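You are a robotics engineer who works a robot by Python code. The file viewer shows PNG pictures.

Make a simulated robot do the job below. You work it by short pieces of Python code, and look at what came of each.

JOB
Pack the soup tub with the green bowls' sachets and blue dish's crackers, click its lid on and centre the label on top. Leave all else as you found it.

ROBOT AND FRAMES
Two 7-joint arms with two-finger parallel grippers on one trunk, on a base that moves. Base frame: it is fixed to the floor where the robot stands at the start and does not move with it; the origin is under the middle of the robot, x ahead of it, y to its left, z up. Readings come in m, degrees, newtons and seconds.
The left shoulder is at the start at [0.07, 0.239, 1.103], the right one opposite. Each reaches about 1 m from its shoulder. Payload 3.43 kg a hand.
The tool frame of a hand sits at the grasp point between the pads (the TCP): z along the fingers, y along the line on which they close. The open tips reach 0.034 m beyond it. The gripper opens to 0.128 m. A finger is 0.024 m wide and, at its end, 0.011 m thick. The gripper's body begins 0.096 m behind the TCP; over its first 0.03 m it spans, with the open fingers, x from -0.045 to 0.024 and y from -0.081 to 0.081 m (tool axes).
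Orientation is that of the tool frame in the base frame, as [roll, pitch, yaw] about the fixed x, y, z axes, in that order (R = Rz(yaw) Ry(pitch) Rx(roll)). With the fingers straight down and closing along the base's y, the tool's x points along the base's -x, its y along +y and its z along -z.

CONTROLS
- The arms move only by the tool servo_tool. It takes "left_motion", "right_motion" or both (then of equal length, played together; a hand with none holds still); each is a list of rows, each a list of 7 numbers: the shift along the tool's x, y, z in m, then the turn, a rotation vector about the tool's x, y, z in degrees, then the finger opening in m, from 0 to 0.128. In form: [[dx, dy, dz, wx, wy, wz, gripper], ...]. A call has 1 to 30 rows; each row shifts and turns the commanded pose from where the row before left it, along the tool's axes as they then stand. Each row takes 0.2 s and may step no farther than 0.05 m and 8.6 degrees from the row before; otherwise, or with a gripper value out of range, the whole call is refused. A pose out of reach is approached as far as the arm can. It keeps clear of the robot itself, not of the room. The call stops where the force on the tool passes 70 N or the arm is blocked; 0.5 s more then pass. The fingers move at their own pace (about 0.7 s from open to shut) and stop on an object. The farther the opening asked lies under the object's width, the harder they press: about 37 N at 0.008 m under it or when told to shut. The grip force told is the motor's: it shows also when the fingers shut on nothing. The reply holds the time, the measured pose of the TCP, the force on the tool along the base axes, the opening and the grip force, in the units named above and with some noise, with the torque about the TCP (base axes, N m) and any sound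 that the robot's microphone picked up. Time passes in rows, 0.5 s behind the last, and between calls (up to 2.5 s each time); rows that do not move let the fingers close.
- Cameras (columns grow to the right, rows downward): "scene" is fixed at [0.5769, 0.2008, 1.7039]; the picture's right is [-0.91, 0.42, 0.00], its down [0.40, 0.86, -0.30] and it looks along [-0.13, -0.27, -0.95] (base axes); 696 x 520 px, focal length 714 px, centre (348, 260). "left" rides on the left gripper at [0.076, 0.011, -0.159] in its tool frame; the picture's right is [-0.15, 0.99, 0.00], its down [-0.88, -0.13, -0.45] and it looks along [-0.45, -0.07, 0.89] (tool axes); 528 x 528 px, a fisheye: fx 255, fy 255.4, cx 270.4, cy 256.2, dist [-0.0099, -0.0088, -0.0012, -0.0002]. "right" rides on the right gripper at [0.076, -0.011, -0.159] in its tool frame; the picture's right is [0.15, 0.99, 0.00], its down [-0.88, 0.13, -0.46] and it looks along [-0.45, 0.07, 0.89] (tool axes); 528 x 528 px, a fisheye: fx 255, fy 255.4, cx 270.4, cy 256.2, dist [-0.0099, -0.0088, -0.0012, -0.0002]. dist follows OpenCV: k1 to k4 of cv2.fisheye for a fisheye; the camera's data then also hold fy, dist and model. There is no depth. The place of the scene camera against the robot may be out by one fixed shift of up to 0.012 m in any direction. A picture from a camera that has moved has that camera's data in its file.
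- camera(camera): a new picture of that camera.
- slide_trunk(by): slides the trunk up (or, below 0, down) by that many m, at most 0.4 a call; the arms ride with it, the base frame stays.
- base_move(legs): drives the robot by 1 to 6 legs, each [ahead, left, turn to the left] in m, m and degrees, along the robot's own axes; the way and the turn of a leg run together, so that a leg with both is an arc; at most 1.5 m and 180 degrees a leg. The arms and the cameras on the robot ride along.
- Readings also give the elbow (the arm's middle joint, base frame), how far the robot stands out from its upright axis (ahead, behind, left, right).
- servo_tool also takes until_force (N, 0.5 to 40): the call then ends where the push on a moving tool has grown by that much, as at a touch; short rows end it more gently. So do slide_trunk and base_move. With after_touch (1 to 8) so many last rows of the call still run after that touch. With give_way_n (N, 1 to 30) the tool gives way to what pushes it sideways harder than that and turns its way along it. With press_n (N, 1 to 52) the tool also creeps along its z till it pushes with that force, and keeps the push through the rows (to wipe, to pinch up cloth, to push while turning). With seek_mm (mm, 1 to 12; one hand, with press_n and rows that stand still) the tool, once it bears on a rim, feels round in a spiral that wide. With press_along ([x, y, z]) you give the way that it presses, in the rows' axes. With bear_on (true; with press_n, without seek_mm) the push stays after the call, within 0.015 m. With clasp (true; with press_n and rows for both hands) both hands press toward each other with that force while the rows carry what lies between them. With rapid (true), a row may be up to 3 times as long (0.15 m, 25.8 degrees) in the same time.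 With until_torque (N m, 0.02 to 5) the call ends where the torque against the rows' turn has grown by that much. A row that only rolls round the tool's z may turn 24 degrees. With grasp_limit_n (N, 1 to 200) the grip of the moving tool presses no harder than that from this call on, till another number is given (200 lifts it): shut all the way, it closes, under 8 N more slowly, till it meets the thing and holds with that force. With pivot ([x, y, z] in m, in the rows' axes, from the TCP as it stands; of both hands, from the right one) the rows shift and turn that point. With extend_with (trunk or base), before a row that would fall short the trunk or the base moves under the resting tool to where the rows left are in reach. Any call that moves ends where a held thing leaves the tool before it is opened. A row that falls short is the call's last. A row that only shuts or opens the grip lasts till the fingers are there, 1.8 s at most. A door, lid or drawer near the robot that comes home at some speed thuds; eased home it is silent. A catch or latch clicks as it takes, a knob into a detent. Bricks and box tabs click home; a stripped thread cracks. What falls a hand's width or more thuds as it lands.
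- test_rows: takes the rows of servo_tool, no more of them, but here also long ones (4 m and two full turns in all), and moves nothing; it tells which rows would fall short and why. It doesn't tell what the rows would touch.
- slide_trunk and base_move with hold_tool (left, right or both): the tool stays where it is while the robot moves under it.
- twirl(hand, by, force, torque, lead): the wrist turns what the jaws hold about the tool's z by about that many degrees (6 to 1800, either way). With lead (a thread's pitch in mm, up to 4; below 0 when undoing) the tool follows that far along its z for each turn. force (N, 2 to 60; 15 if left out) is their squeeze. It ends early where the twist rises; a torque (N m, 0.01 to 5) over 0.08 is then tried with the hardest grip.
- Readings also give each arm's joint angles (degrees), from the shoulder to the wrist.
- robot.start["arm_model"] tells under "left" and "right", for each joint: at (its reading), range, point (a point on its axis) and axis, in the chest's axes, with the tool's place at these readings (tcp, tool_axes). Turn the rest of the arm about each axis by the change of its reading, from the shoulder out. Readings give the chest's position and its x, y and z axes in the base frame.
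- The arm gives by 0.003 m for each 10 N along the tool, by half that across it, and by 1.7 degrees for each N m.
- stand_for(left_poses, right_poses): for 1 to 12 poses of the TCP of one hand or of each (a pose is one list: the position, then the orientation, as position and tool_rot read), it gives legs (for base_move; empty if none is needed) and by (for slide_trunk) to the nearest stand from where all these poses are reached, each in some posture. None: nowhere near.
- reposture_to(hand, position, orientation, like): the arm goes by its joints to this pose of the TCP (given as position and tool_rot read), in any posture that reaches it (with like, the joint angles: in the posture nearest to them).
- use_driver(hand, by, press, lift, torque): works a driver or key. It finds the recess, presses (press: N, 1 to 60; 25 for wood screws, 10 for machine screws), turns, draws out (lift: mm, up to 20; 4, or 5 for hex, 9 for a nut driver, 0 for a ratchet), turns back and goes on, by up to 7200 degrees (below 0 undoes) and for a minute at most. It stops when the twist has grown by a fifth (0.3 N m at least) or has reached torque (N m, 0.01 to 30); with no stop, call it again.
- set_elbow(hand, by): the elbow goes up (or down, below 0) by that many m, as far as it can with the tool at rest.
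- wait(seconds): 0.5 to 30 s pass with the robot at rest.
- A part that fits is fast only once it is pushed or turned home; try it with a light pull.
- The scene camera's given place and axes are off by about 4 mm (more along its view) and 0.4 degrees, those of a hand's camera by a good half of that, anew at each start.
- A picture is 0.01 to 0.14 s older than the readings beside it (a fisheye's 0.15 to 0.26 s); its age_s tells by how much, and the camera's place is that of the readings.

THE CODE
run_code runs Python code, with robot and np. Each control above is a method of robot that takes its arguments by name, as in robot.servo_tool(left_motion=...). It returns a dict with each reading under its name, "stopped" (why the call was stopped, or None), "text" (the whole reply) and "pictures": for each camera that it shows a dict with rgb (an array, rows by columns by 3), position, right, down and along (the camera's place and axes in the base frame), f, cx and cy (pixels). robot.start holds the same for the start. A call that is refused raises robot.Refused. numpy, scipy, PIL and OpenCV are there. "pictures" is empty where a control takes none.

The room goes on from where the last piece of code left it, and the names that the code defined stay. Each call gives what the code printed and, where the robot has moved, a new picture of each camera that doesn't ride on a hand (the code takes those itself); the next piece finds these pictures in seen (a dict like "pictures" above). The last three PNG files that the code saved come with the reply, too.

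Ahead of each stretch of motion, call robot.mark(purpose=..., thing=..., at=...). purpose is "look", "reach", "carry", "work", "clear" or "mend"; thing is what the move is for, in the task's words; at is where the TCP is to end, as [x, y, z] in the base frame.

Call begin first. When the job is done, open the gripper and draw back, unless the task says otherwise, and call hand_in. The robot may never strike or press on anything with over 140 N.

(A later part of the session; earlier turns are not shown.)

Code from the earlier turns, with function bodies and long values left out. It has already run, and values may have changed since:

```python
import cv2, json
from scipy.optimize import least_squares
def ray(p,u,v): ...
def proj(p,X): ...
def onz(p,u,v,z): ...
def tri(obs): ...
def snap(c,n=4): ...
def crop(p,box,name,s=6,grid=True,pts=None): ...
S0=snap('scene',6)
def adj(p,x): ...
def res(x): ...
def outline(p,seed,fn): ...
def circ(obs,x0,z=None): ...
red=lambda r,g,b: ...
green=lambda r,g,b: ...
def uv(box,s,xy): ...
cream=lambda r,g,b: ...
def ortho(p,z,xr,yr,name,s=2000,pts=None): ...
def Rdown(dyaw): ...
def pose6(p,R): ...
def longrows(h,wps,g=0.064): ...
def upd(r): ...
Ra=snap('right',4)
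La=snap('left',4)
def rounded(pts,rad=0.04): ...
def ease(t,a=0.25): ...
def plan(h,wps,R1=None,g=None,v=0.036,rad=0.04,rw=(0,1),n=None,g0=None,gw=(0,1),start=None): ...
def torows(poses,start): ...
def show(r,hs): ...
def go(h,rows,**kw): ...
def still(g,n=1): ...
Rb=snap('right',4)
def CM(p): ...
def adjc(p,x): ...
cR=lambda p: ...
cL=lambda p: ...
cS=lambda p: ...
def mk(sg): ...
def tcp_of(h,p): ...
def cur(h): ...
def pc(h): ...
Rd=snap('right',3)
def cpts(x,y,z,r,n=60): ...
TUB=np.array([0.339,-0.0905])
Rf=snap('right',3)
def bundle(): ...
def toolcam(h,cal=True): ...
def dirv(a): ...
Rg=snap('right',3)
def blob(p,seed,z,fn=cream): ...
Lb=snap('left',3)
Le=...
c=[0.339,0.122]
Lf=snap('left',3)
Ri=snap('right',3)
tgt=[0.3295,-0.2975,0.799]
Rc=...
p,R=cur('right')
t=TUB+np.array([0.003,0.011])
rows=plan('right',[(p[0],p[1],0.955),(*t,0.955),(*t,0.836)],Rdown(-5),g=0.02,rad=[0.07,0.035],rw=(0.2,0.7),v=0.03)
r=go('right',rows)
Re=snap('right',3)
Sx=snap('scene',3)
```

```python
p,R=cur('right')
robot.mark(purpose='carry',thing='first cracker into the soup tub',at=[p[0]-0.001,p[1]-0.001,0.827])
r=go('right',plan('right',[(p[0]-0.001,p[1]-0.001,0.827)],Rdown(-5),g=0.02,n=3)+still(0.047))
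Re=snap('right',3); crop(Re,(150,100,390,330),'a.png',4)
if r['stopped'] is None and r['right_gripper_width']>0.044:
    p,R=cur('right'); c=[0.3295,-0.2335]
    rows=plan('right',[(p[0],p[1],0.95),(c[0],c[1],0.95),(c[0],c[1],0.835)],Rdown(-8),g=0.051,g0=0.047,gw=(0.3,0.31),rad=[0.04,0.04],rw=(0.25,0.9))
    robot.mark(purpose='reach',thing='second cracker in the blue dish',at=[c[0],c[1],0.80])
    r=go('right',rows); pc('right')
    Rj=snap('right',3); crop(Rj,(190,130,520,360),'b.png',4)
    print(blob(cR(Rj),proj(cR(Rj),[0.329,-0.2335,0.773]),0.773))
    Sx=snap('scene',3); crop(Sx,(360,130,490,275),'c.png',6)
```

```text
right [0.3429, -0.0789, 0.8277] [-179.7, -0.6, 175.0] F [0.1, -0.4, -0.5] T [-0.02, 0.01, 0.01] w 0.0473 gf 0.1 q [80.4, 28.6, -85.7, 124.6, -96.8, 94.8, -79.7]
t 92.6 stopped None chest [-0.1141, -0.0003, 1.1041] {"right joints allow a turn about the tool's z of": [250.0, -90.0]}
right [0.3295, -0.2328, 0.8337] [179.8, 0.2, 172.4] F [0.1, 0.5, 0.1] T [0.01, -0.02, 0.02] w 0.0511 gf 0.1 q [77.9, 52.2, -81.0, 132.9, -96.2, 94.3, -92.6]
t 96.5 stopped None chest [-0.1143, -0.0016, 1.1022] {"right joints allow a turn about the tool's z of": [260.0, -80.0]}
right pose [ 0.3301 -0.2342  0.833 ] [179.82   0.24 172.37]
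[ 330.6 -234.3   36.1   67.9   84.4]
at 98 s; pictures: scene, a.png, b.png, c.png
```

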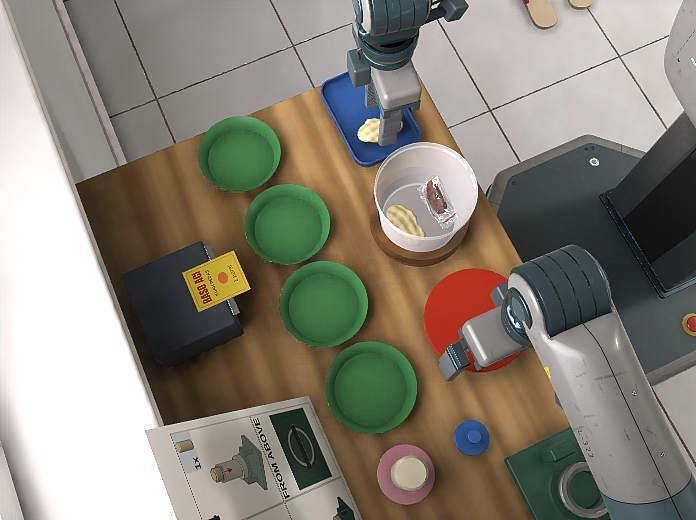

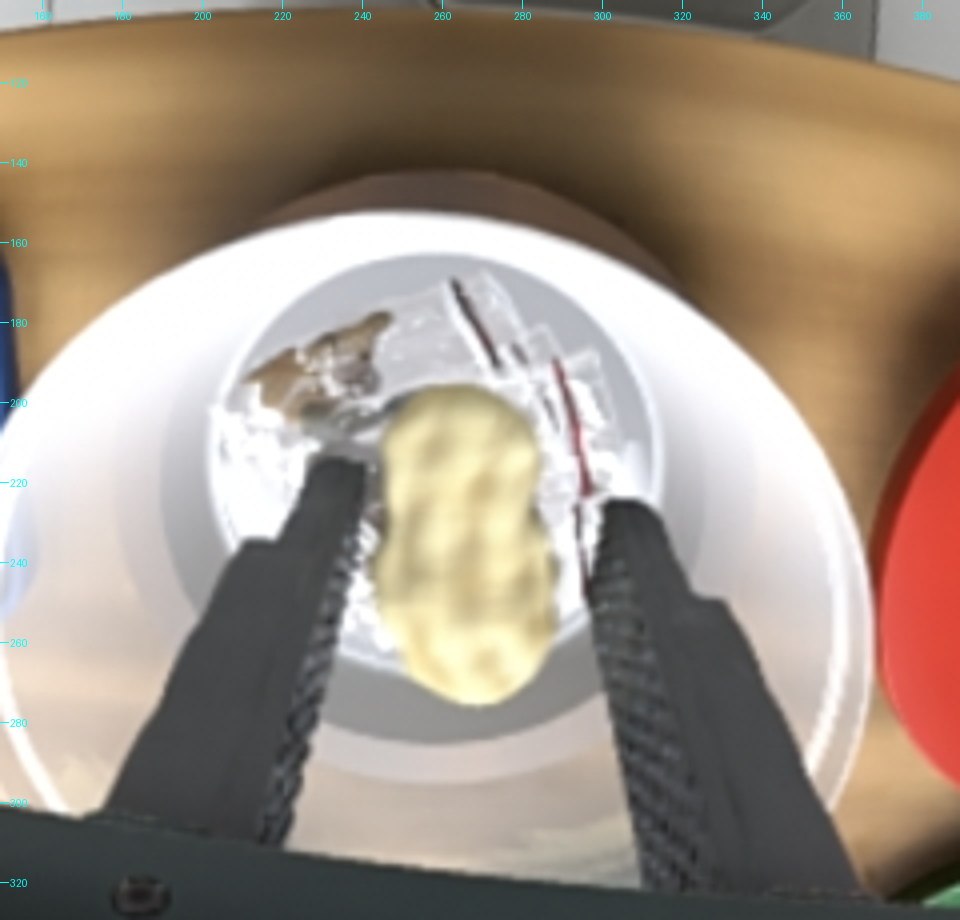

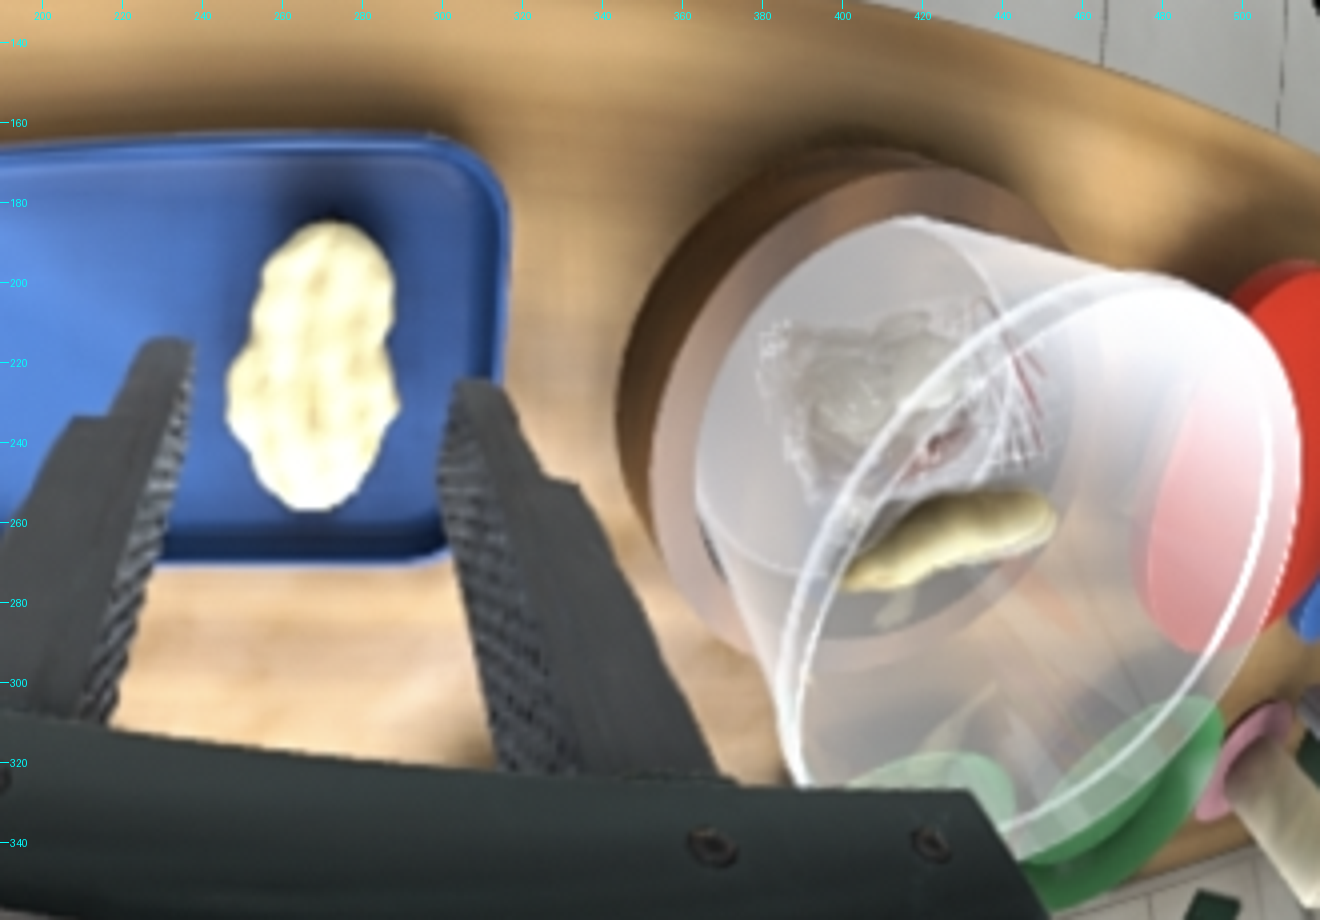

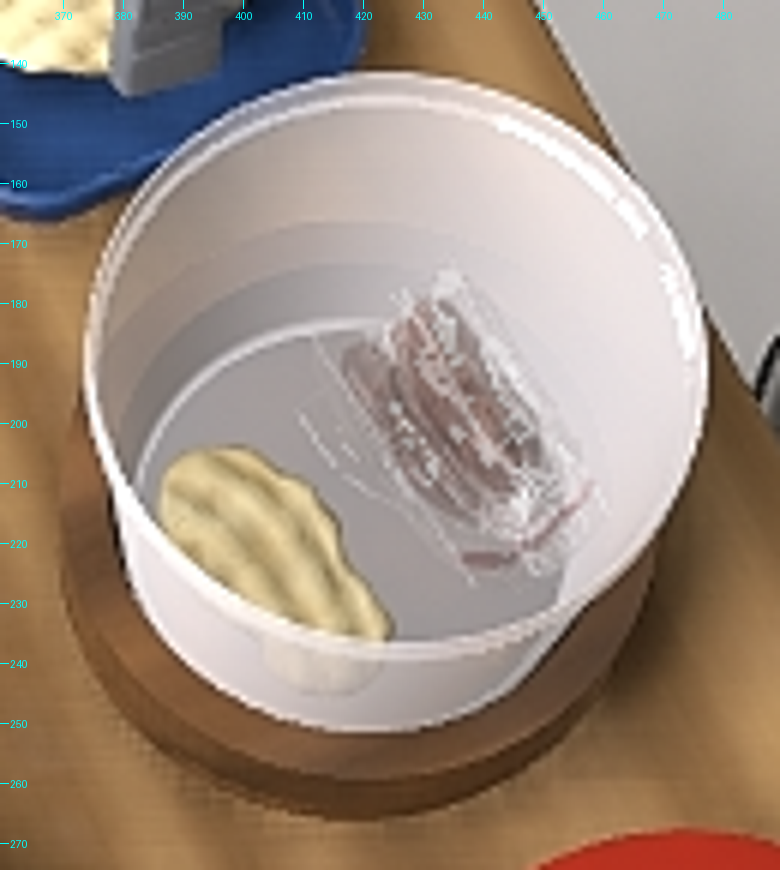

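```python
print('cracker1',tri([(cS(Sx),404,224),(cR(Rj),427,264)]),'sachets',tri([(cS(Sx),434,175),(cR(Rj),381,210)]),tri([(cS(Sx),459,208),(cR(Rj),436,204)]))
tgt=[0.3315,-0.2348,0.799]
robot.mark(purpose='reach',thing='second cracker in the blue dish',at=tgt)
r=go('right',plan('right',[tgt],Rdown(-7),g=0.051,n=5),until_force=3)
pc('right')
if r['stopped'] is None:
    r=go('right',still(0.02),grasp_limit_n=3)
Rc=snap('right',4); crop(Rc,(190,140,390,310),'b.png',5); pc('right'); crop(Rc,(370,190,510,330),'a.png',7)
Sx=snap('scene',4); crop(Sx,(375,160,475,260),'c.png',9)
```

```text
cracker1 (array([ 0.3628, -0.0772,  0.7984]), [[3.3, 0.5], [-3.0, 3.2]]) sachets (array([ 0.3024, -0.1332,  0.7937]), [[-5.5, -0.8], [5.7, -6.4]]) (array([ 0.2927, -0.0739,  0.7924]), [[-4.8, 0.1], [3.9, -5.1]])
right [0.3317, -0.2326, 0.7995] [-179.8, 0.0, 172.9] F [-0.2, -0.2, 0.1] T [-0.02, 0.01, -0.01] w 0.0511 gf 0.0 q [75.3, 51.7, -84.0, 131.5, -100.7, 91.9, -93.7]
t 99.8 stopped None chest [-0.1142, -0.0015, 1.1026] {"right joints allow a turn about the tool's z of": [270.0, -80.0]}
right pose [ 0.333  -0.2323  0.8001] [-179.83   -0.07  172.96]
right [0.3321, -0.2335, 0.7995] [179.9, -0.2, 173.0] F [0.7, 0.2, 0.2] T [0.0, 0.02, 0.04] w 0.0389 gf 2.8 q [75.3, 52.0, -83.9, 131.6, -100.5, 91.7, -94.0]
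t 101.0 stopped None chest [-0.1143, -0.0015, 1.1026] {'left_mean force': [0.31, 0.06, -0.21], 'right_mean force': [0.11, 0.11, 0.1], "right joints allow a turn about the tool's z of": [270.0, -80.0]}
right pose [ 0.3316 -0.2341  0.7997] [179.94  -0.15 172.92]
at 102 s; pictures: scene, b.png, a.png, c.png
```

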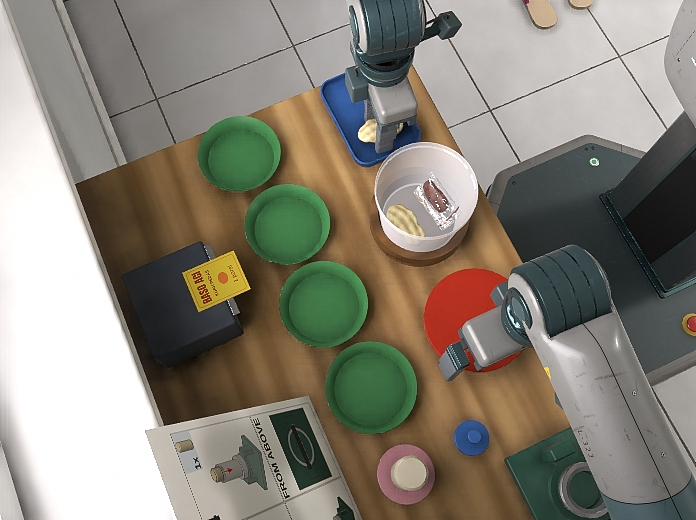

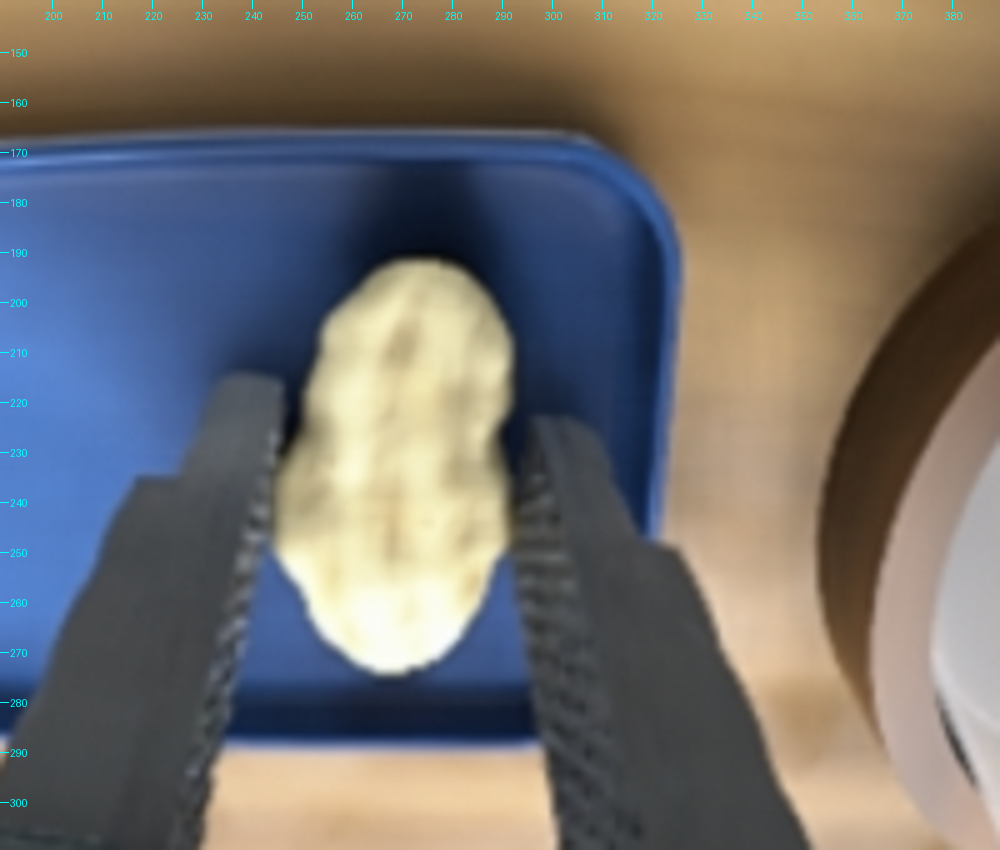

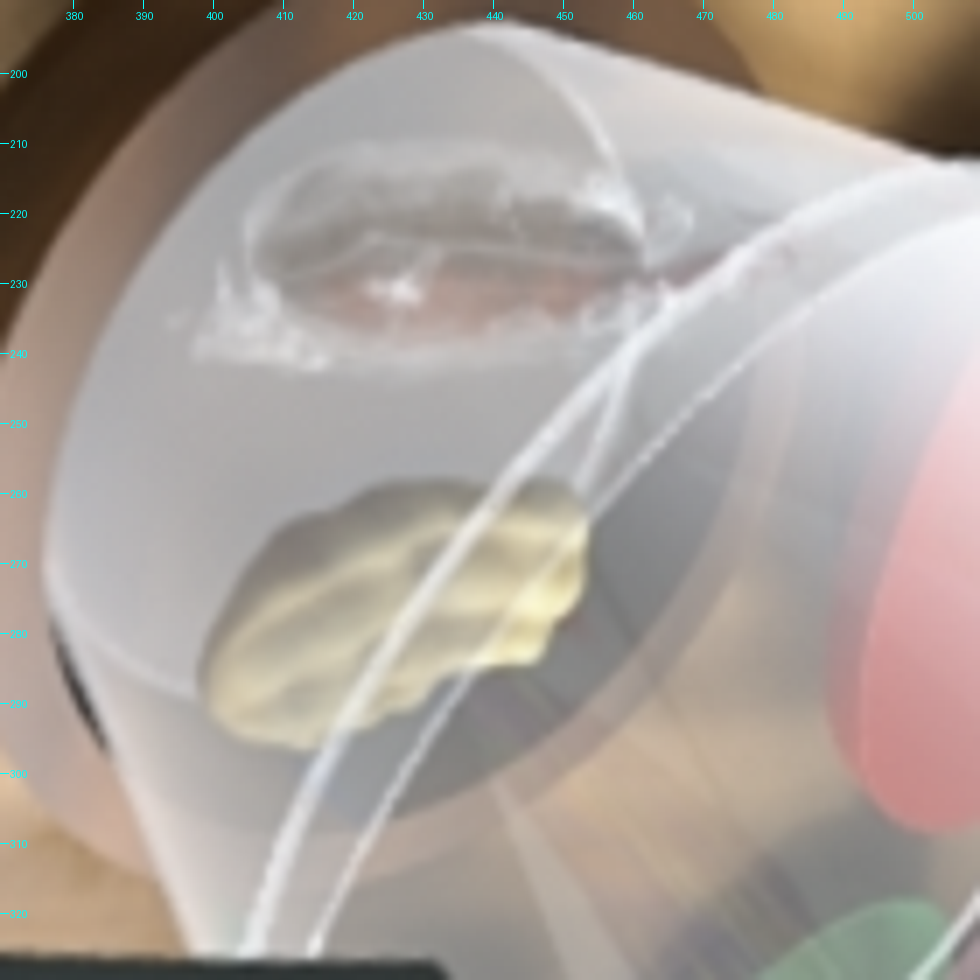

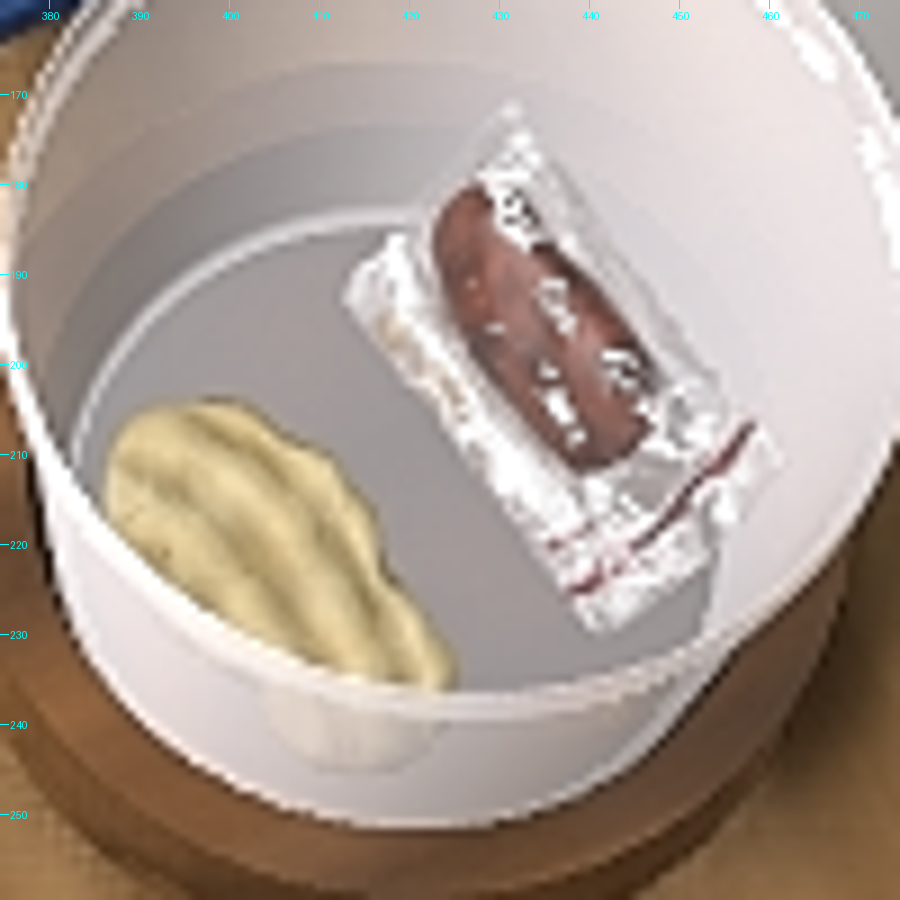

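```python
p,R=cur('right'); t=TUB+np.array([0.009,0.004])
rows=plan('right',[(p[0],p[1],0.95),(*t,0.95),(*t,0.90)],Rdown(-62),g=0.02,rad=[0.035,0.03],rw=(0.3,0.95),v=0.03)
print(len(rows),robot.test_rows(right_motion=rows)['text'])
robot.mark(purpose='carry',thing='second cracker into the soup tub',at=[*t,0.83])
r=go('right',rows); pc('right')
Re=snap('right',3); crop(Re,(200,130,350,290),'a.png',6); crop(Re,(0,0,528,528),'b.png',2)
Sx=snap('scene',3); crop(Sx,(375,160,475,260),'c.png',9)
```

```text
15 every row is in reach
right [0.3472, -0.0854, 0.9009] [179.8, 0.0, 117.8] F [0.6, 0.6, -0.8] T [-0.02, -0.01, -0.03] w 0.0389 gf 2.4 q [89.9, 29.6, -83.2, 124.6, -86.7, 95.6, -22.5]
t 108.5 stopped None chest [-0.114, 0.0002, 1.0993] {"right joints allow a turn about the tool's z of": [190.0, -140.0]}
right pose [ 0.3485 -0.0851  0.9002] [179.73   0.06 117.74]
at 110 s; pictures: scene, a.png, b.png, c.png
```

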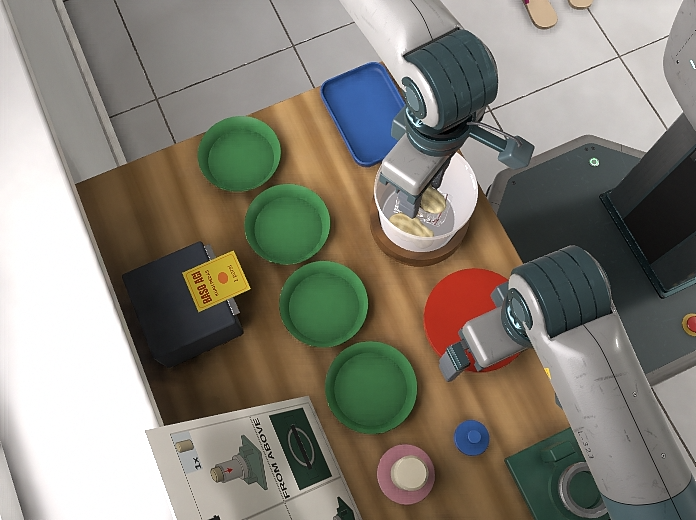

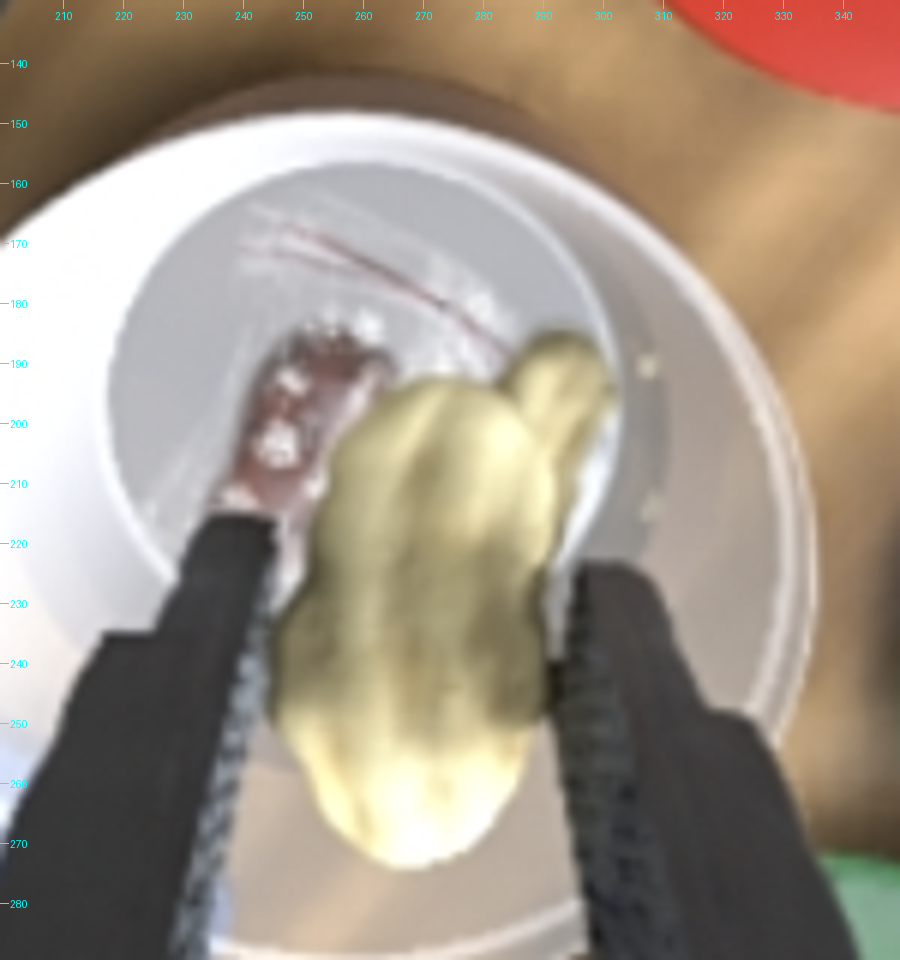

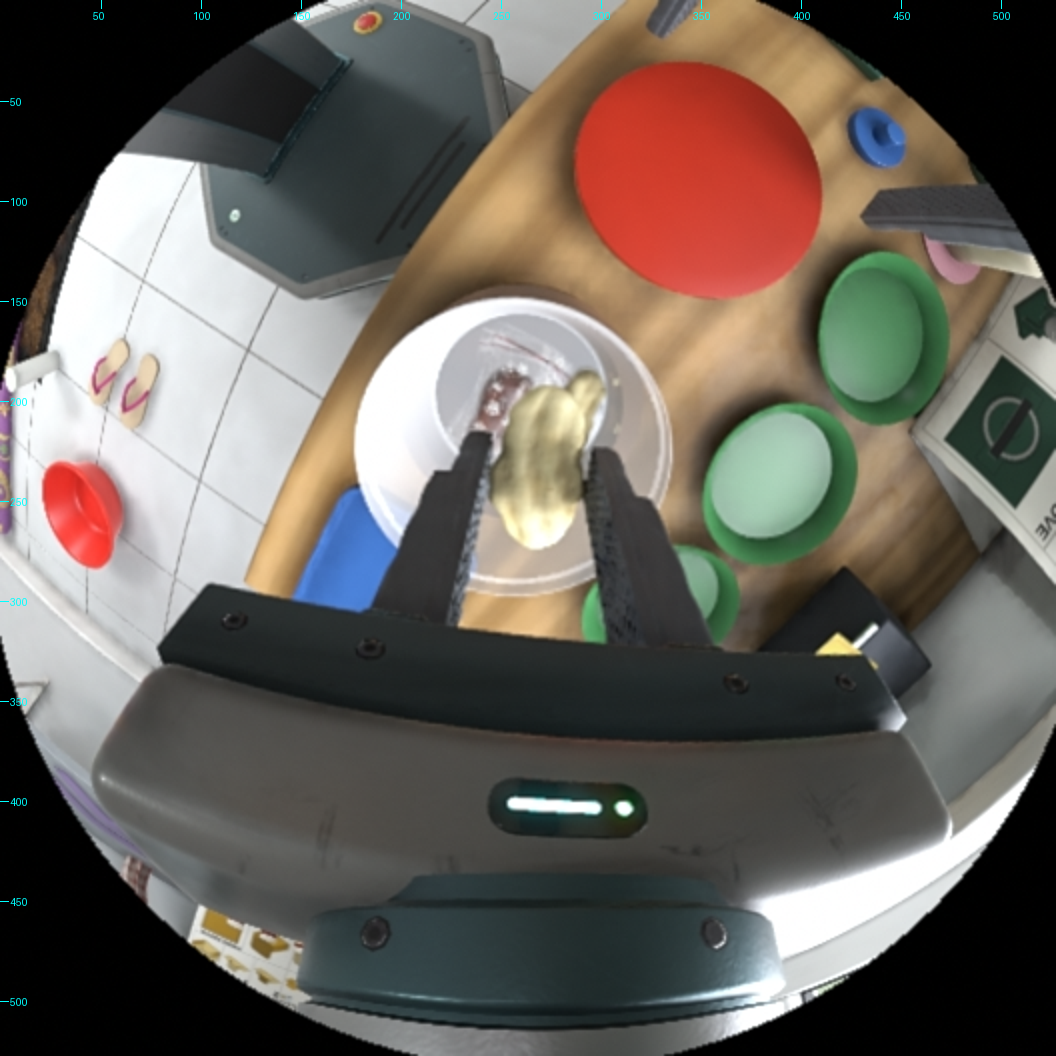

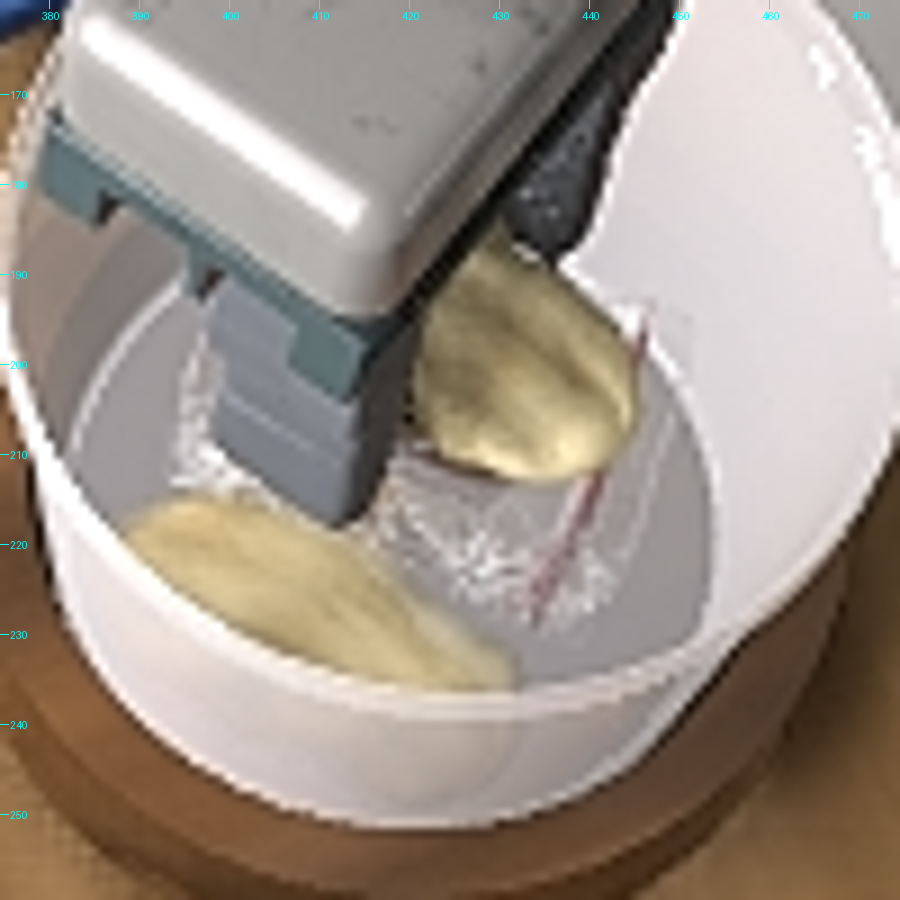

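```python
t=TUB+np.array([0.003,0.001])
robot.mark(purpose='carry',thing='second cracker into the soup tub',at=[*t,0.834])
r=go('right',plan('right',[(*t,0.834)],Rdown(-62),g=0.02,n=6)+still(0.05))
Re=snap('right',1); crop(Re,(150,100,390,330),'a.png',4)
if r['stopped'] is None and r['right_gripper_width']>0.046:
    p,R=cur('right'); c=[0.585,-0.115]
    rows=plan('right',[(p[0],p[1],0.95),(c[0],c[1],0.95)],Rdown(-115),g=0.07,g0=0.05,gw=(0.4,0.6),rad=[0.05],rw=(0.35,1))
    robot.mark(purpose='reach',thing='label on the dispenser',at=[c[0],c[1],0.95])
    r=go('right',rows,grasp_limit_n=200); pc('right')
    Rk=snap('right',1); crop(Rk,(0,0,528,528),'b.png',2)
    Sx=snap('scene',1); crop(Sx,(360,130,490,275),'c.png',6)
```

```text
right [0.3424, -0.0894, 0.835] [-179.8, 0.3, 118.2] F [0.2, 0.7, 0.4] T [-0.01, -0.03, -0.04] w 0.0503 gf 0.0 q [83.6, 30.2, -87.4, 125.7, -95.0, 93.1, -23.0]
t 111.7 stopped None chest [-0.114, 0.0003, 1.0994] {"right joints allow a turn about the tool's z of": [200.0, -150.0]}
right [0.5849, -0.1143, 0.9491] [-179.7, 0.2, 65.0] F [-0.5, 1.2, 0.2] T [0.0, 0.0, 0.01] w 0.0699 gf 0.1 q [94.5, 21.5, -84.2, 75.5, -87.7, 98.3, -10.6]
t 115.4 stopped None chest [-0.1148, 0.0003, 1.1033] {"right joints allow a turn about the tool's z of": [180.0, -160.0]}
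right pose [ 0.5852 -0.114   0.9486] [-179.62    0.22   64.97]
at 116 s; pictures: scene, a.png, b.png, c.png
```

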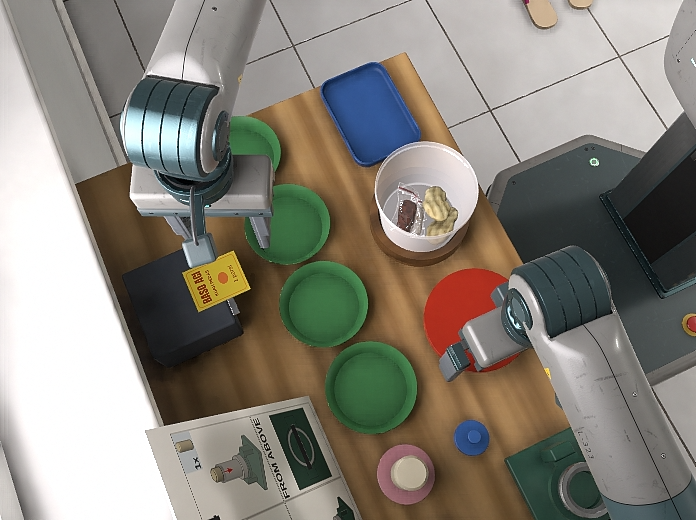

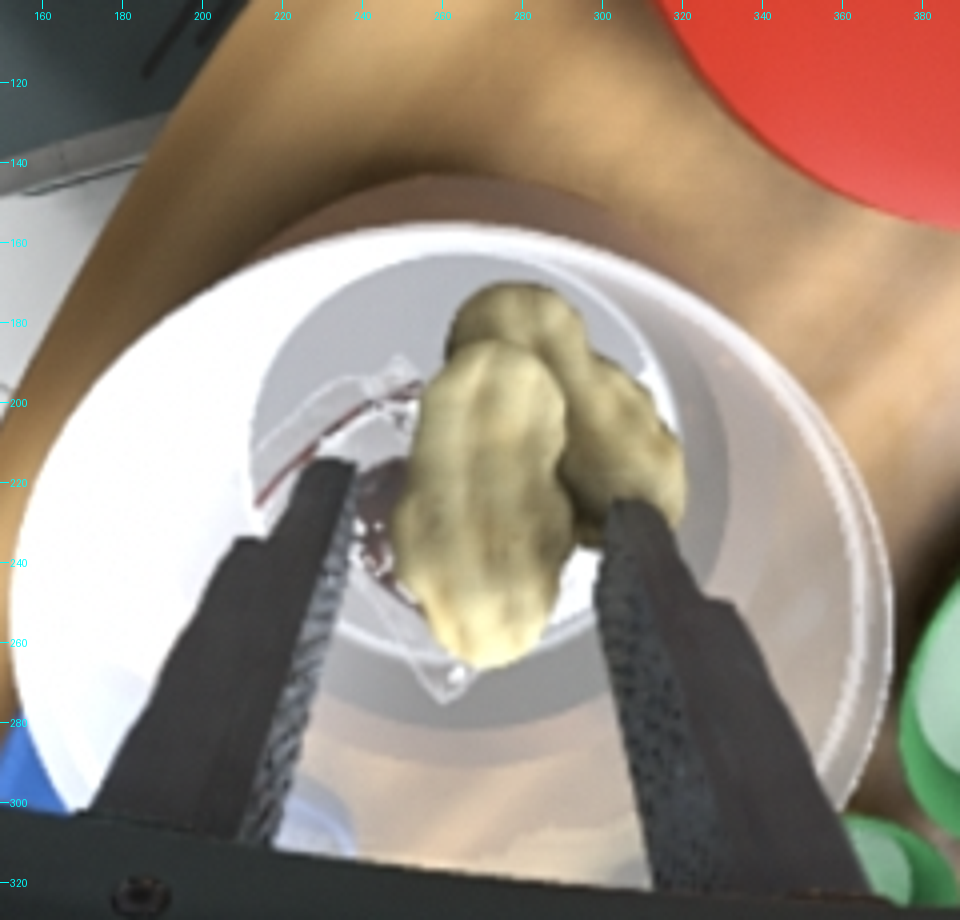

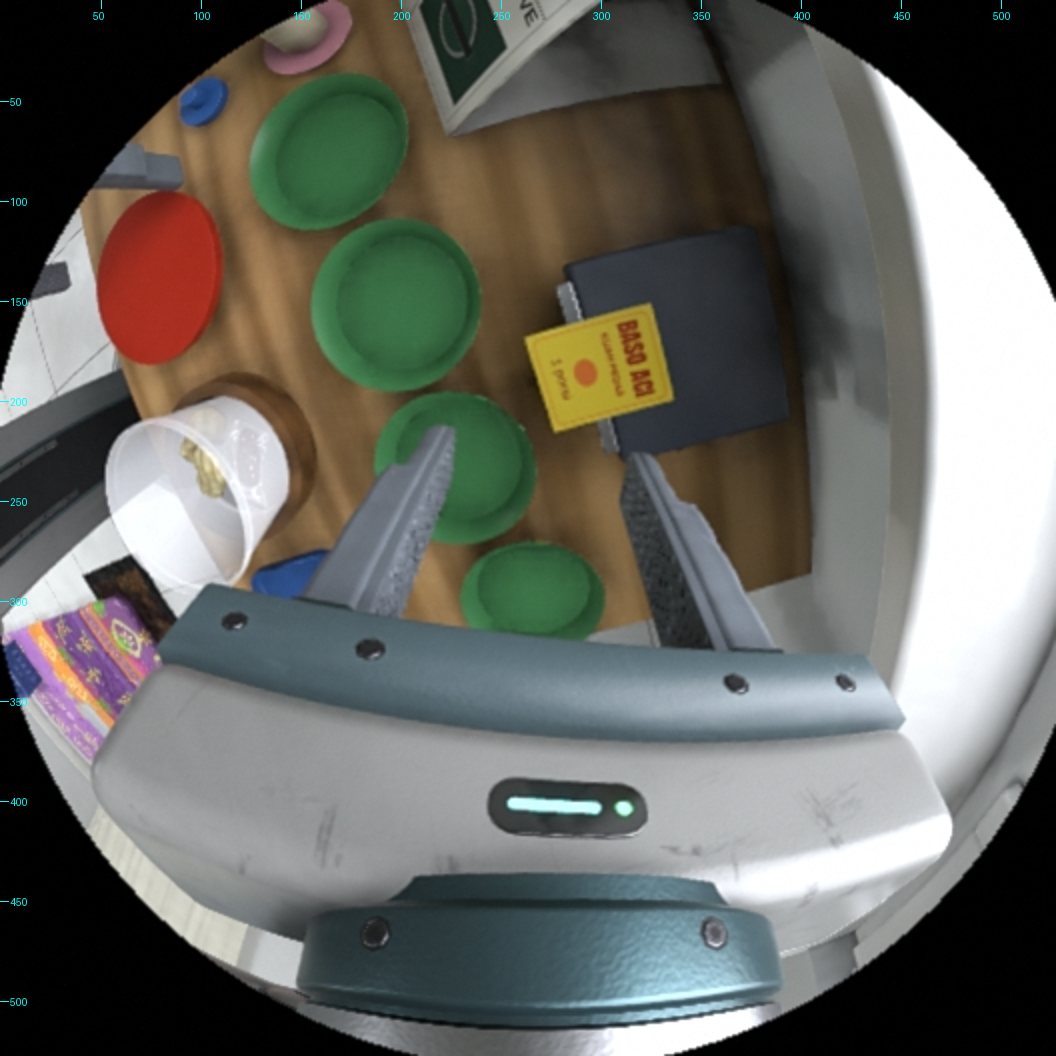

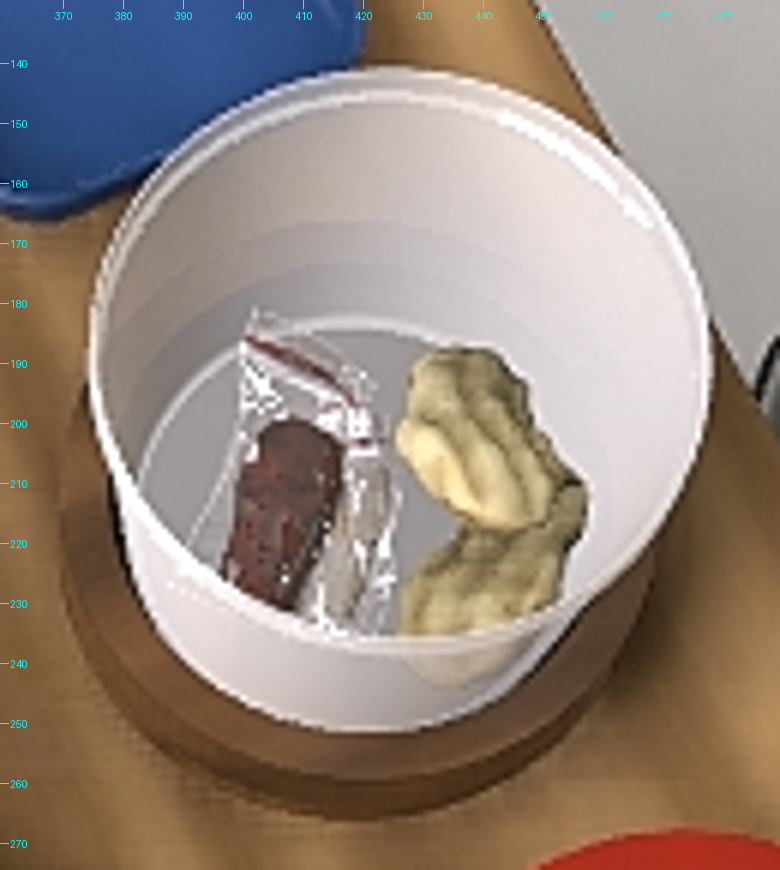

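```python
Lf2=snap('left',1); pc('left')
def redline(p,seed):
    a=p['rgb'].astype(np.float32); a=cv2.resize(a,None,fx=4,fy=4,interpolation=cv2.INTER_CUBIC)
    c=outline(p,seed,red); cen=c.mean(0); out=[]
    f=(p['rgb'][...,0].astype(np.float32)-1.45*p['rgb'][...,1].astype(np.float32))
    n=len(c)
    for i in range(0,n,8):
        t=c[(i+10)%n]-c[i-10]; nv=np.array([t[1],-t[0]]); nv/=np.linalg.norm(nv)+1e-9
        if nv@(c[i]-cen)<0: nv=-nv
        s=np.linspace(-3,3.5,27); U=(c[i]+s[:,None]*nv).astype(np.float32)
        v=cv2.remap(f,U[None,:,0],U[None,:,1],cv2.INTER_LINEAR)[0]
        m=(v[3:6].mean()+v[-3:].mean())/2; k=np.where((v[:-1]>=m)&(v[1:]<m))[0]
        if len(k): k=k[-1]; out.append(c[i]+nv*(s[k]+(v[k]-m)/(v[k]-v[k+1])*0.25))
    return np.array(out)
def cyl(obs,x0,fix={}):
    D=[(np.array(p['position']),np.array([ray(p,*q) for q in c])) for p,c in obs]
    def f(x):
        x=x.copy()
        for k,v in fix.items(): x[k]=v
        out=[]
        for o,d in D:
            rr=[]
            for z in (x[2],x[2]-x[4]):
                X=o+d*((z-o[2])/d[:,2:3]); rr.append(np.hypot(X[:,0]-x[0],X[:,1]-x[1])-x[3])
            out.append(np.minimum(*rr))
        return np.concatenate(out)
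    s=least_squares(f,x0,loss='cauchy',f_scale=0.0005)
    for k,v in fix.items(): s.x[k]=v
    return s.x.round(4),np.median(abs(s.fun)).round(5)
vs=[cS(S0),cR(Rd),cR(Rg),cR(Rk),cL(La),cL(Lb),cL(Le),cL(Lf),cL(Lf2)]
obs=[(p,redline(p,proj(p,[0.339,0.074,0.797]))) for p in vs]
x,e=cyl(obs,[0.339,0.074,0.797,0.068,0.008]); print(x,e)
for o in obs: print(cyl([o],x,{2:x[2],4:x[4]}), cyl([o],x,{3:x[3]}))
```

```text
left pose [0.3403 0.1227 0.8593] [-179.97    0.43   89.97]
[0.3378 0.0748 0.7963 0.0677 0.0115] 0.00046
(array([0.3374, 0.0756, 0.7963, 0.0681, 0.0115]), np.float64(0.00015)) (array([0.3401, 0.0769, 0.805 , 0.0677, 0.007 ]), np.float64(0.0001))
(array([0.3382, 0.0752, 0.7963, 0.0678, 0.0115]), np.float64(0.00015)) (array([0.3379, 0.0745, 0.7975, 0.0677, 0.0062]), np.float64(0.00012))
(array([0.3379, 0.0746, 0.7963, 0.0678, 0.0115]), np.float64(0.00016)) (array([0.3386, 0.0744, 0.7968, 0.0677, 0.0112]), np.float64(0.00014))
(array([0.3388, 0.0763, 0.7963, 0.0676, 0.0115]), np.float64(0.0002)) (array([0.339 , 0.0763, 0.7963, 0.0677, 0.0109]), np.float64(0.00018))
(array([0.3384, 0.0746, 0.7963, 0.0677, 0.0115]), np.float64(0.00017)) (array([0.3391, 0.0759, 0.7982, 0.0677, 0.008 ]), np.float64(0.00014))
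(array([0.3377, 0.0746, 0.7963, 0.0679, 0.0115]), np.float64(0.00018)) (array([0.3384, 0.0751, 0.7971, 0.0677, 0.0108]), np.float64(0.00016))
(array([0.337 , 0.0745, 0.7963, 0.0679, 0.0115]), np.float64(0.00019)) (array([0.337 , 0.074 , 0.797 , 0.0677, 0.0032]), np.float64(0.0001))
(array([0.338 , 0.0745, 0.7963, 0.0671, 0.0115]), np.float64(0.00034)) (array([0.338 , 0.0746, 0.7954, 0.0677, 0.0056]), np.float64(0.00012))
(array([0.3375, 0.0752, 0.7963, 0.0672, 0.0115]), np.float64(0.00035)) (array([0.3375, 0.0754, 0.7956, 0.0677, 0.0056]), np.float64(0.00011))
at 119 s; pictures: none, as the robot has not moved
```

```python
LID=np.array([0.3376,0.0752])
tgt=[LID[0],LID[1]+0.036,0.811]
robot.mark(purpose='reach',thing='lid of the soup tub',at=tgt)
r=go('left',plan('left',[(LID[0],LID[1]+0.044,0.813),tgt],Rdown(-90),g=0.128,n=8,rad=0.012),until_force=3)
pc('left')
Lg=snap('left',1); crop(Lg,(140,170,400,350),'a.png',5)
Rk=snap('right',1); crop(Rk,(20,60,170,210),'b.png',6)
def lidtool(L,z=None):
    p=toolcam('left'); p['rgb']=L['rgb']; c=redline(p,(272,270))
    return cyl([(p,c)],[-0.036,0,0.015,0.0677,0.006],{3:0.0677,4:0.006})
print(lidtool(Lg))
```

```text
left [0.3384, 0.1105, 0.8115] [180.0, 0.0, 90.0] F [-0.6, 0.1, -0.3] T [-0.01, -0.02, -0.01] w 0.128 gf 0.1 q [78.4, 33.3, -85.7, 127.2, 80.8, -94.2, 3.2]
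t 122.6 stopped None chest [-0.1148, 0.0001, 1.1033] {"left joints allow a turn about the tool's z of": [170.0, -170.0]}
left pose [0.3374 0.1108 0.811 ] [179.93   0.01  89.99]
(array([-0.036 , -0.0004,  0.0213,  0.0677,  0.006 ]), np.float64(0.00021))
at 123 s; pictures: scene, a.png, b.png
```

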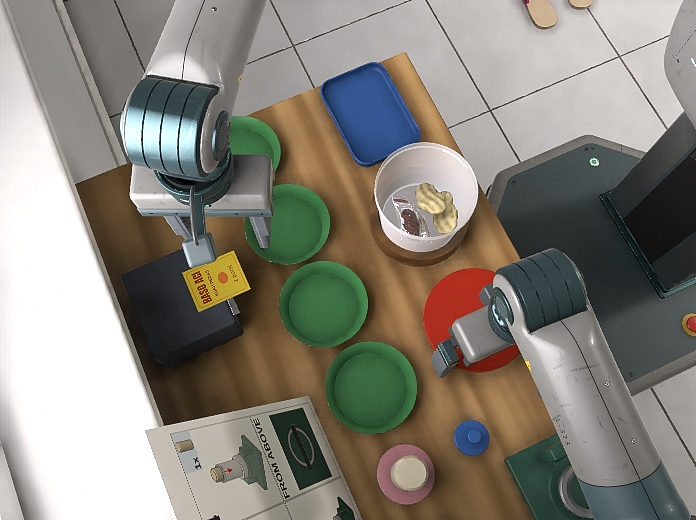

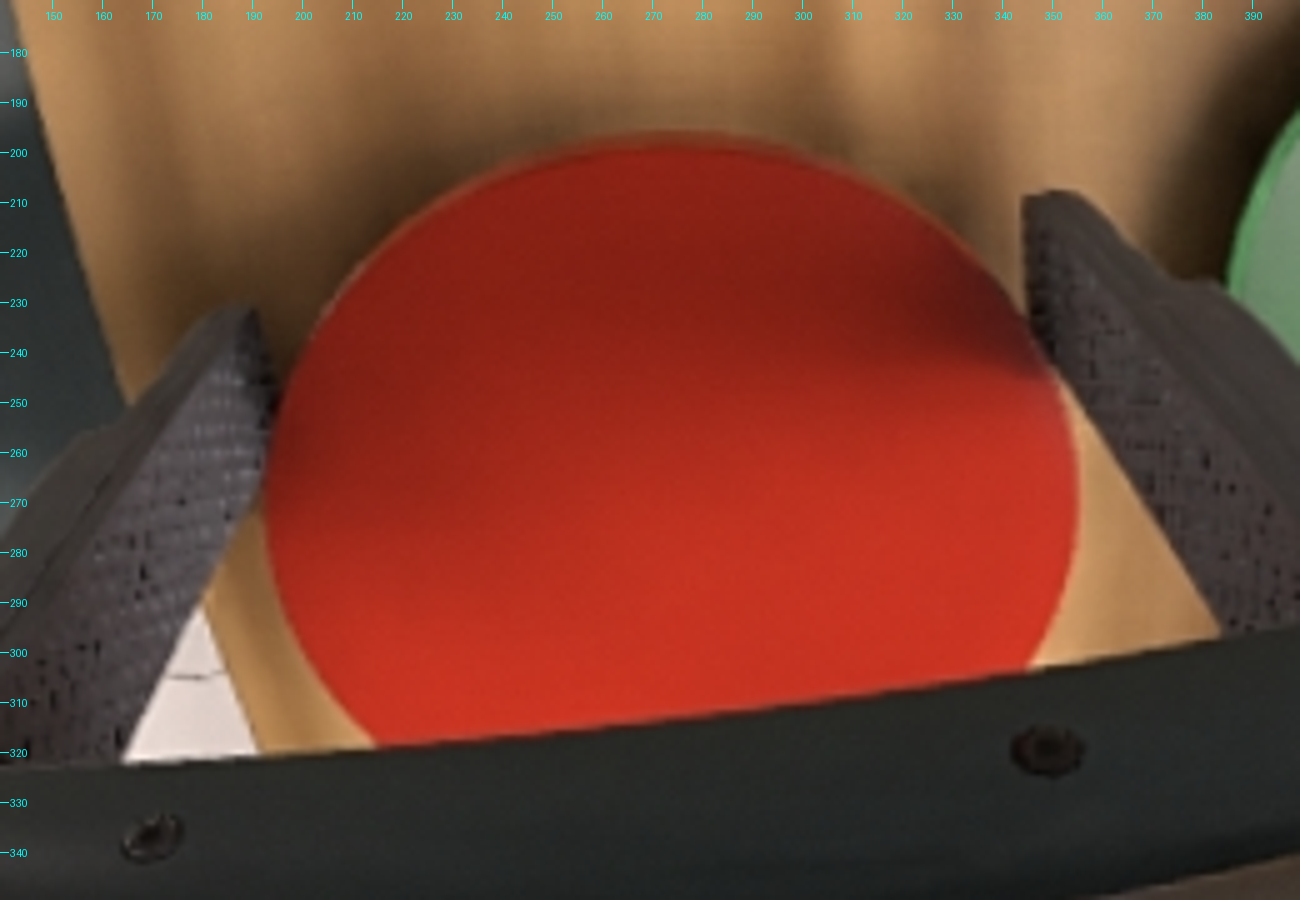

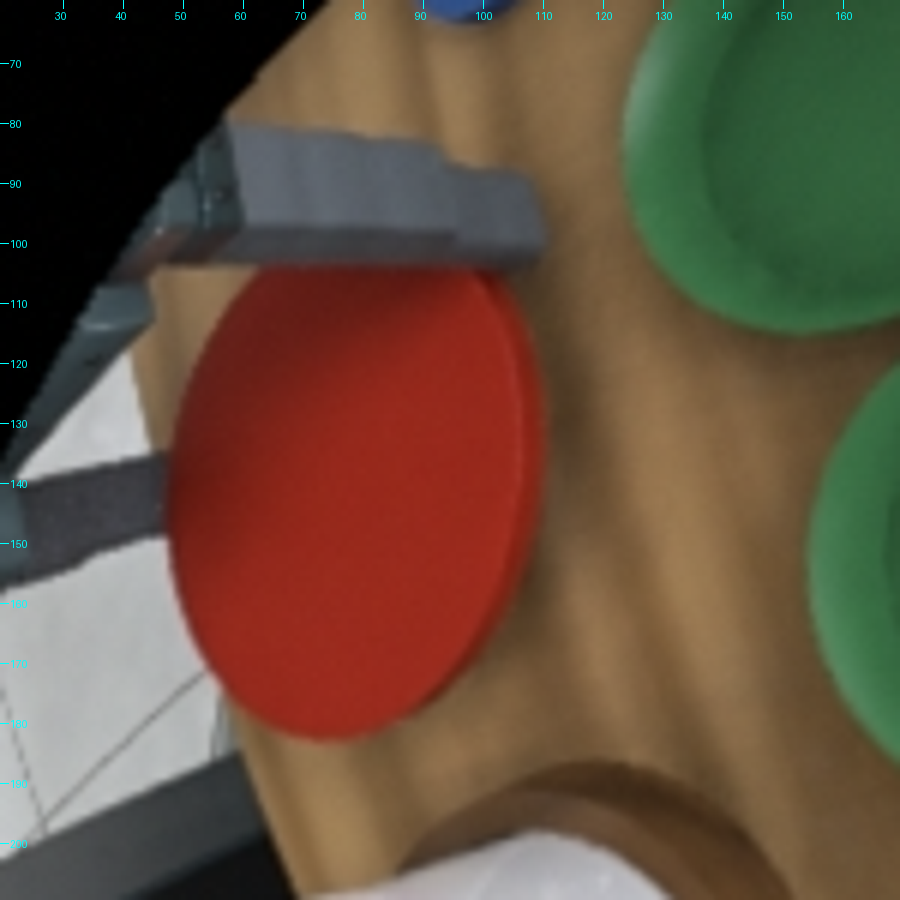

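```python
r=go('left',still(0.118),grasp_limit_n=15)
Lh=snap('left',1); crop(Lh,(140,170,400,350),'a.png',5); print(lidtool(Lh)); pc('left')
Rk=snap('right',1); crop(Rk,(20,60,170,210),'b.png',6)
```

```text
left [0.3373, 0.1111, 0.8113] [-179.9, 0.0, 90.0] F [0.3, -0.4, -0.3] T [-0.03, -0.04, -0.01] w 0.1271 gf 13.8 q [78.4, 33.3, -85.7, 127.3, 80.9, -94.2, 3.2]
t 126.4 stopped None chest [-0.1148, 0.0001, 1.1033] {'left_mean force': [-0.33, 0.04, 0.12], 'right_mean force': [0.07, 0.3, 0.18], "left joints allow a turn about the tool's z of": [170.0, -170.0]}
(array([-0.036 , -0.0004,  0.0214,  0.0677,  0.006 ]), np.float64(0.00022))
left pose [0.3374 0.1107 0.8109] [179.94   0.05  89.99]
at 127 s; pictures: scene, a.png, b.png
```

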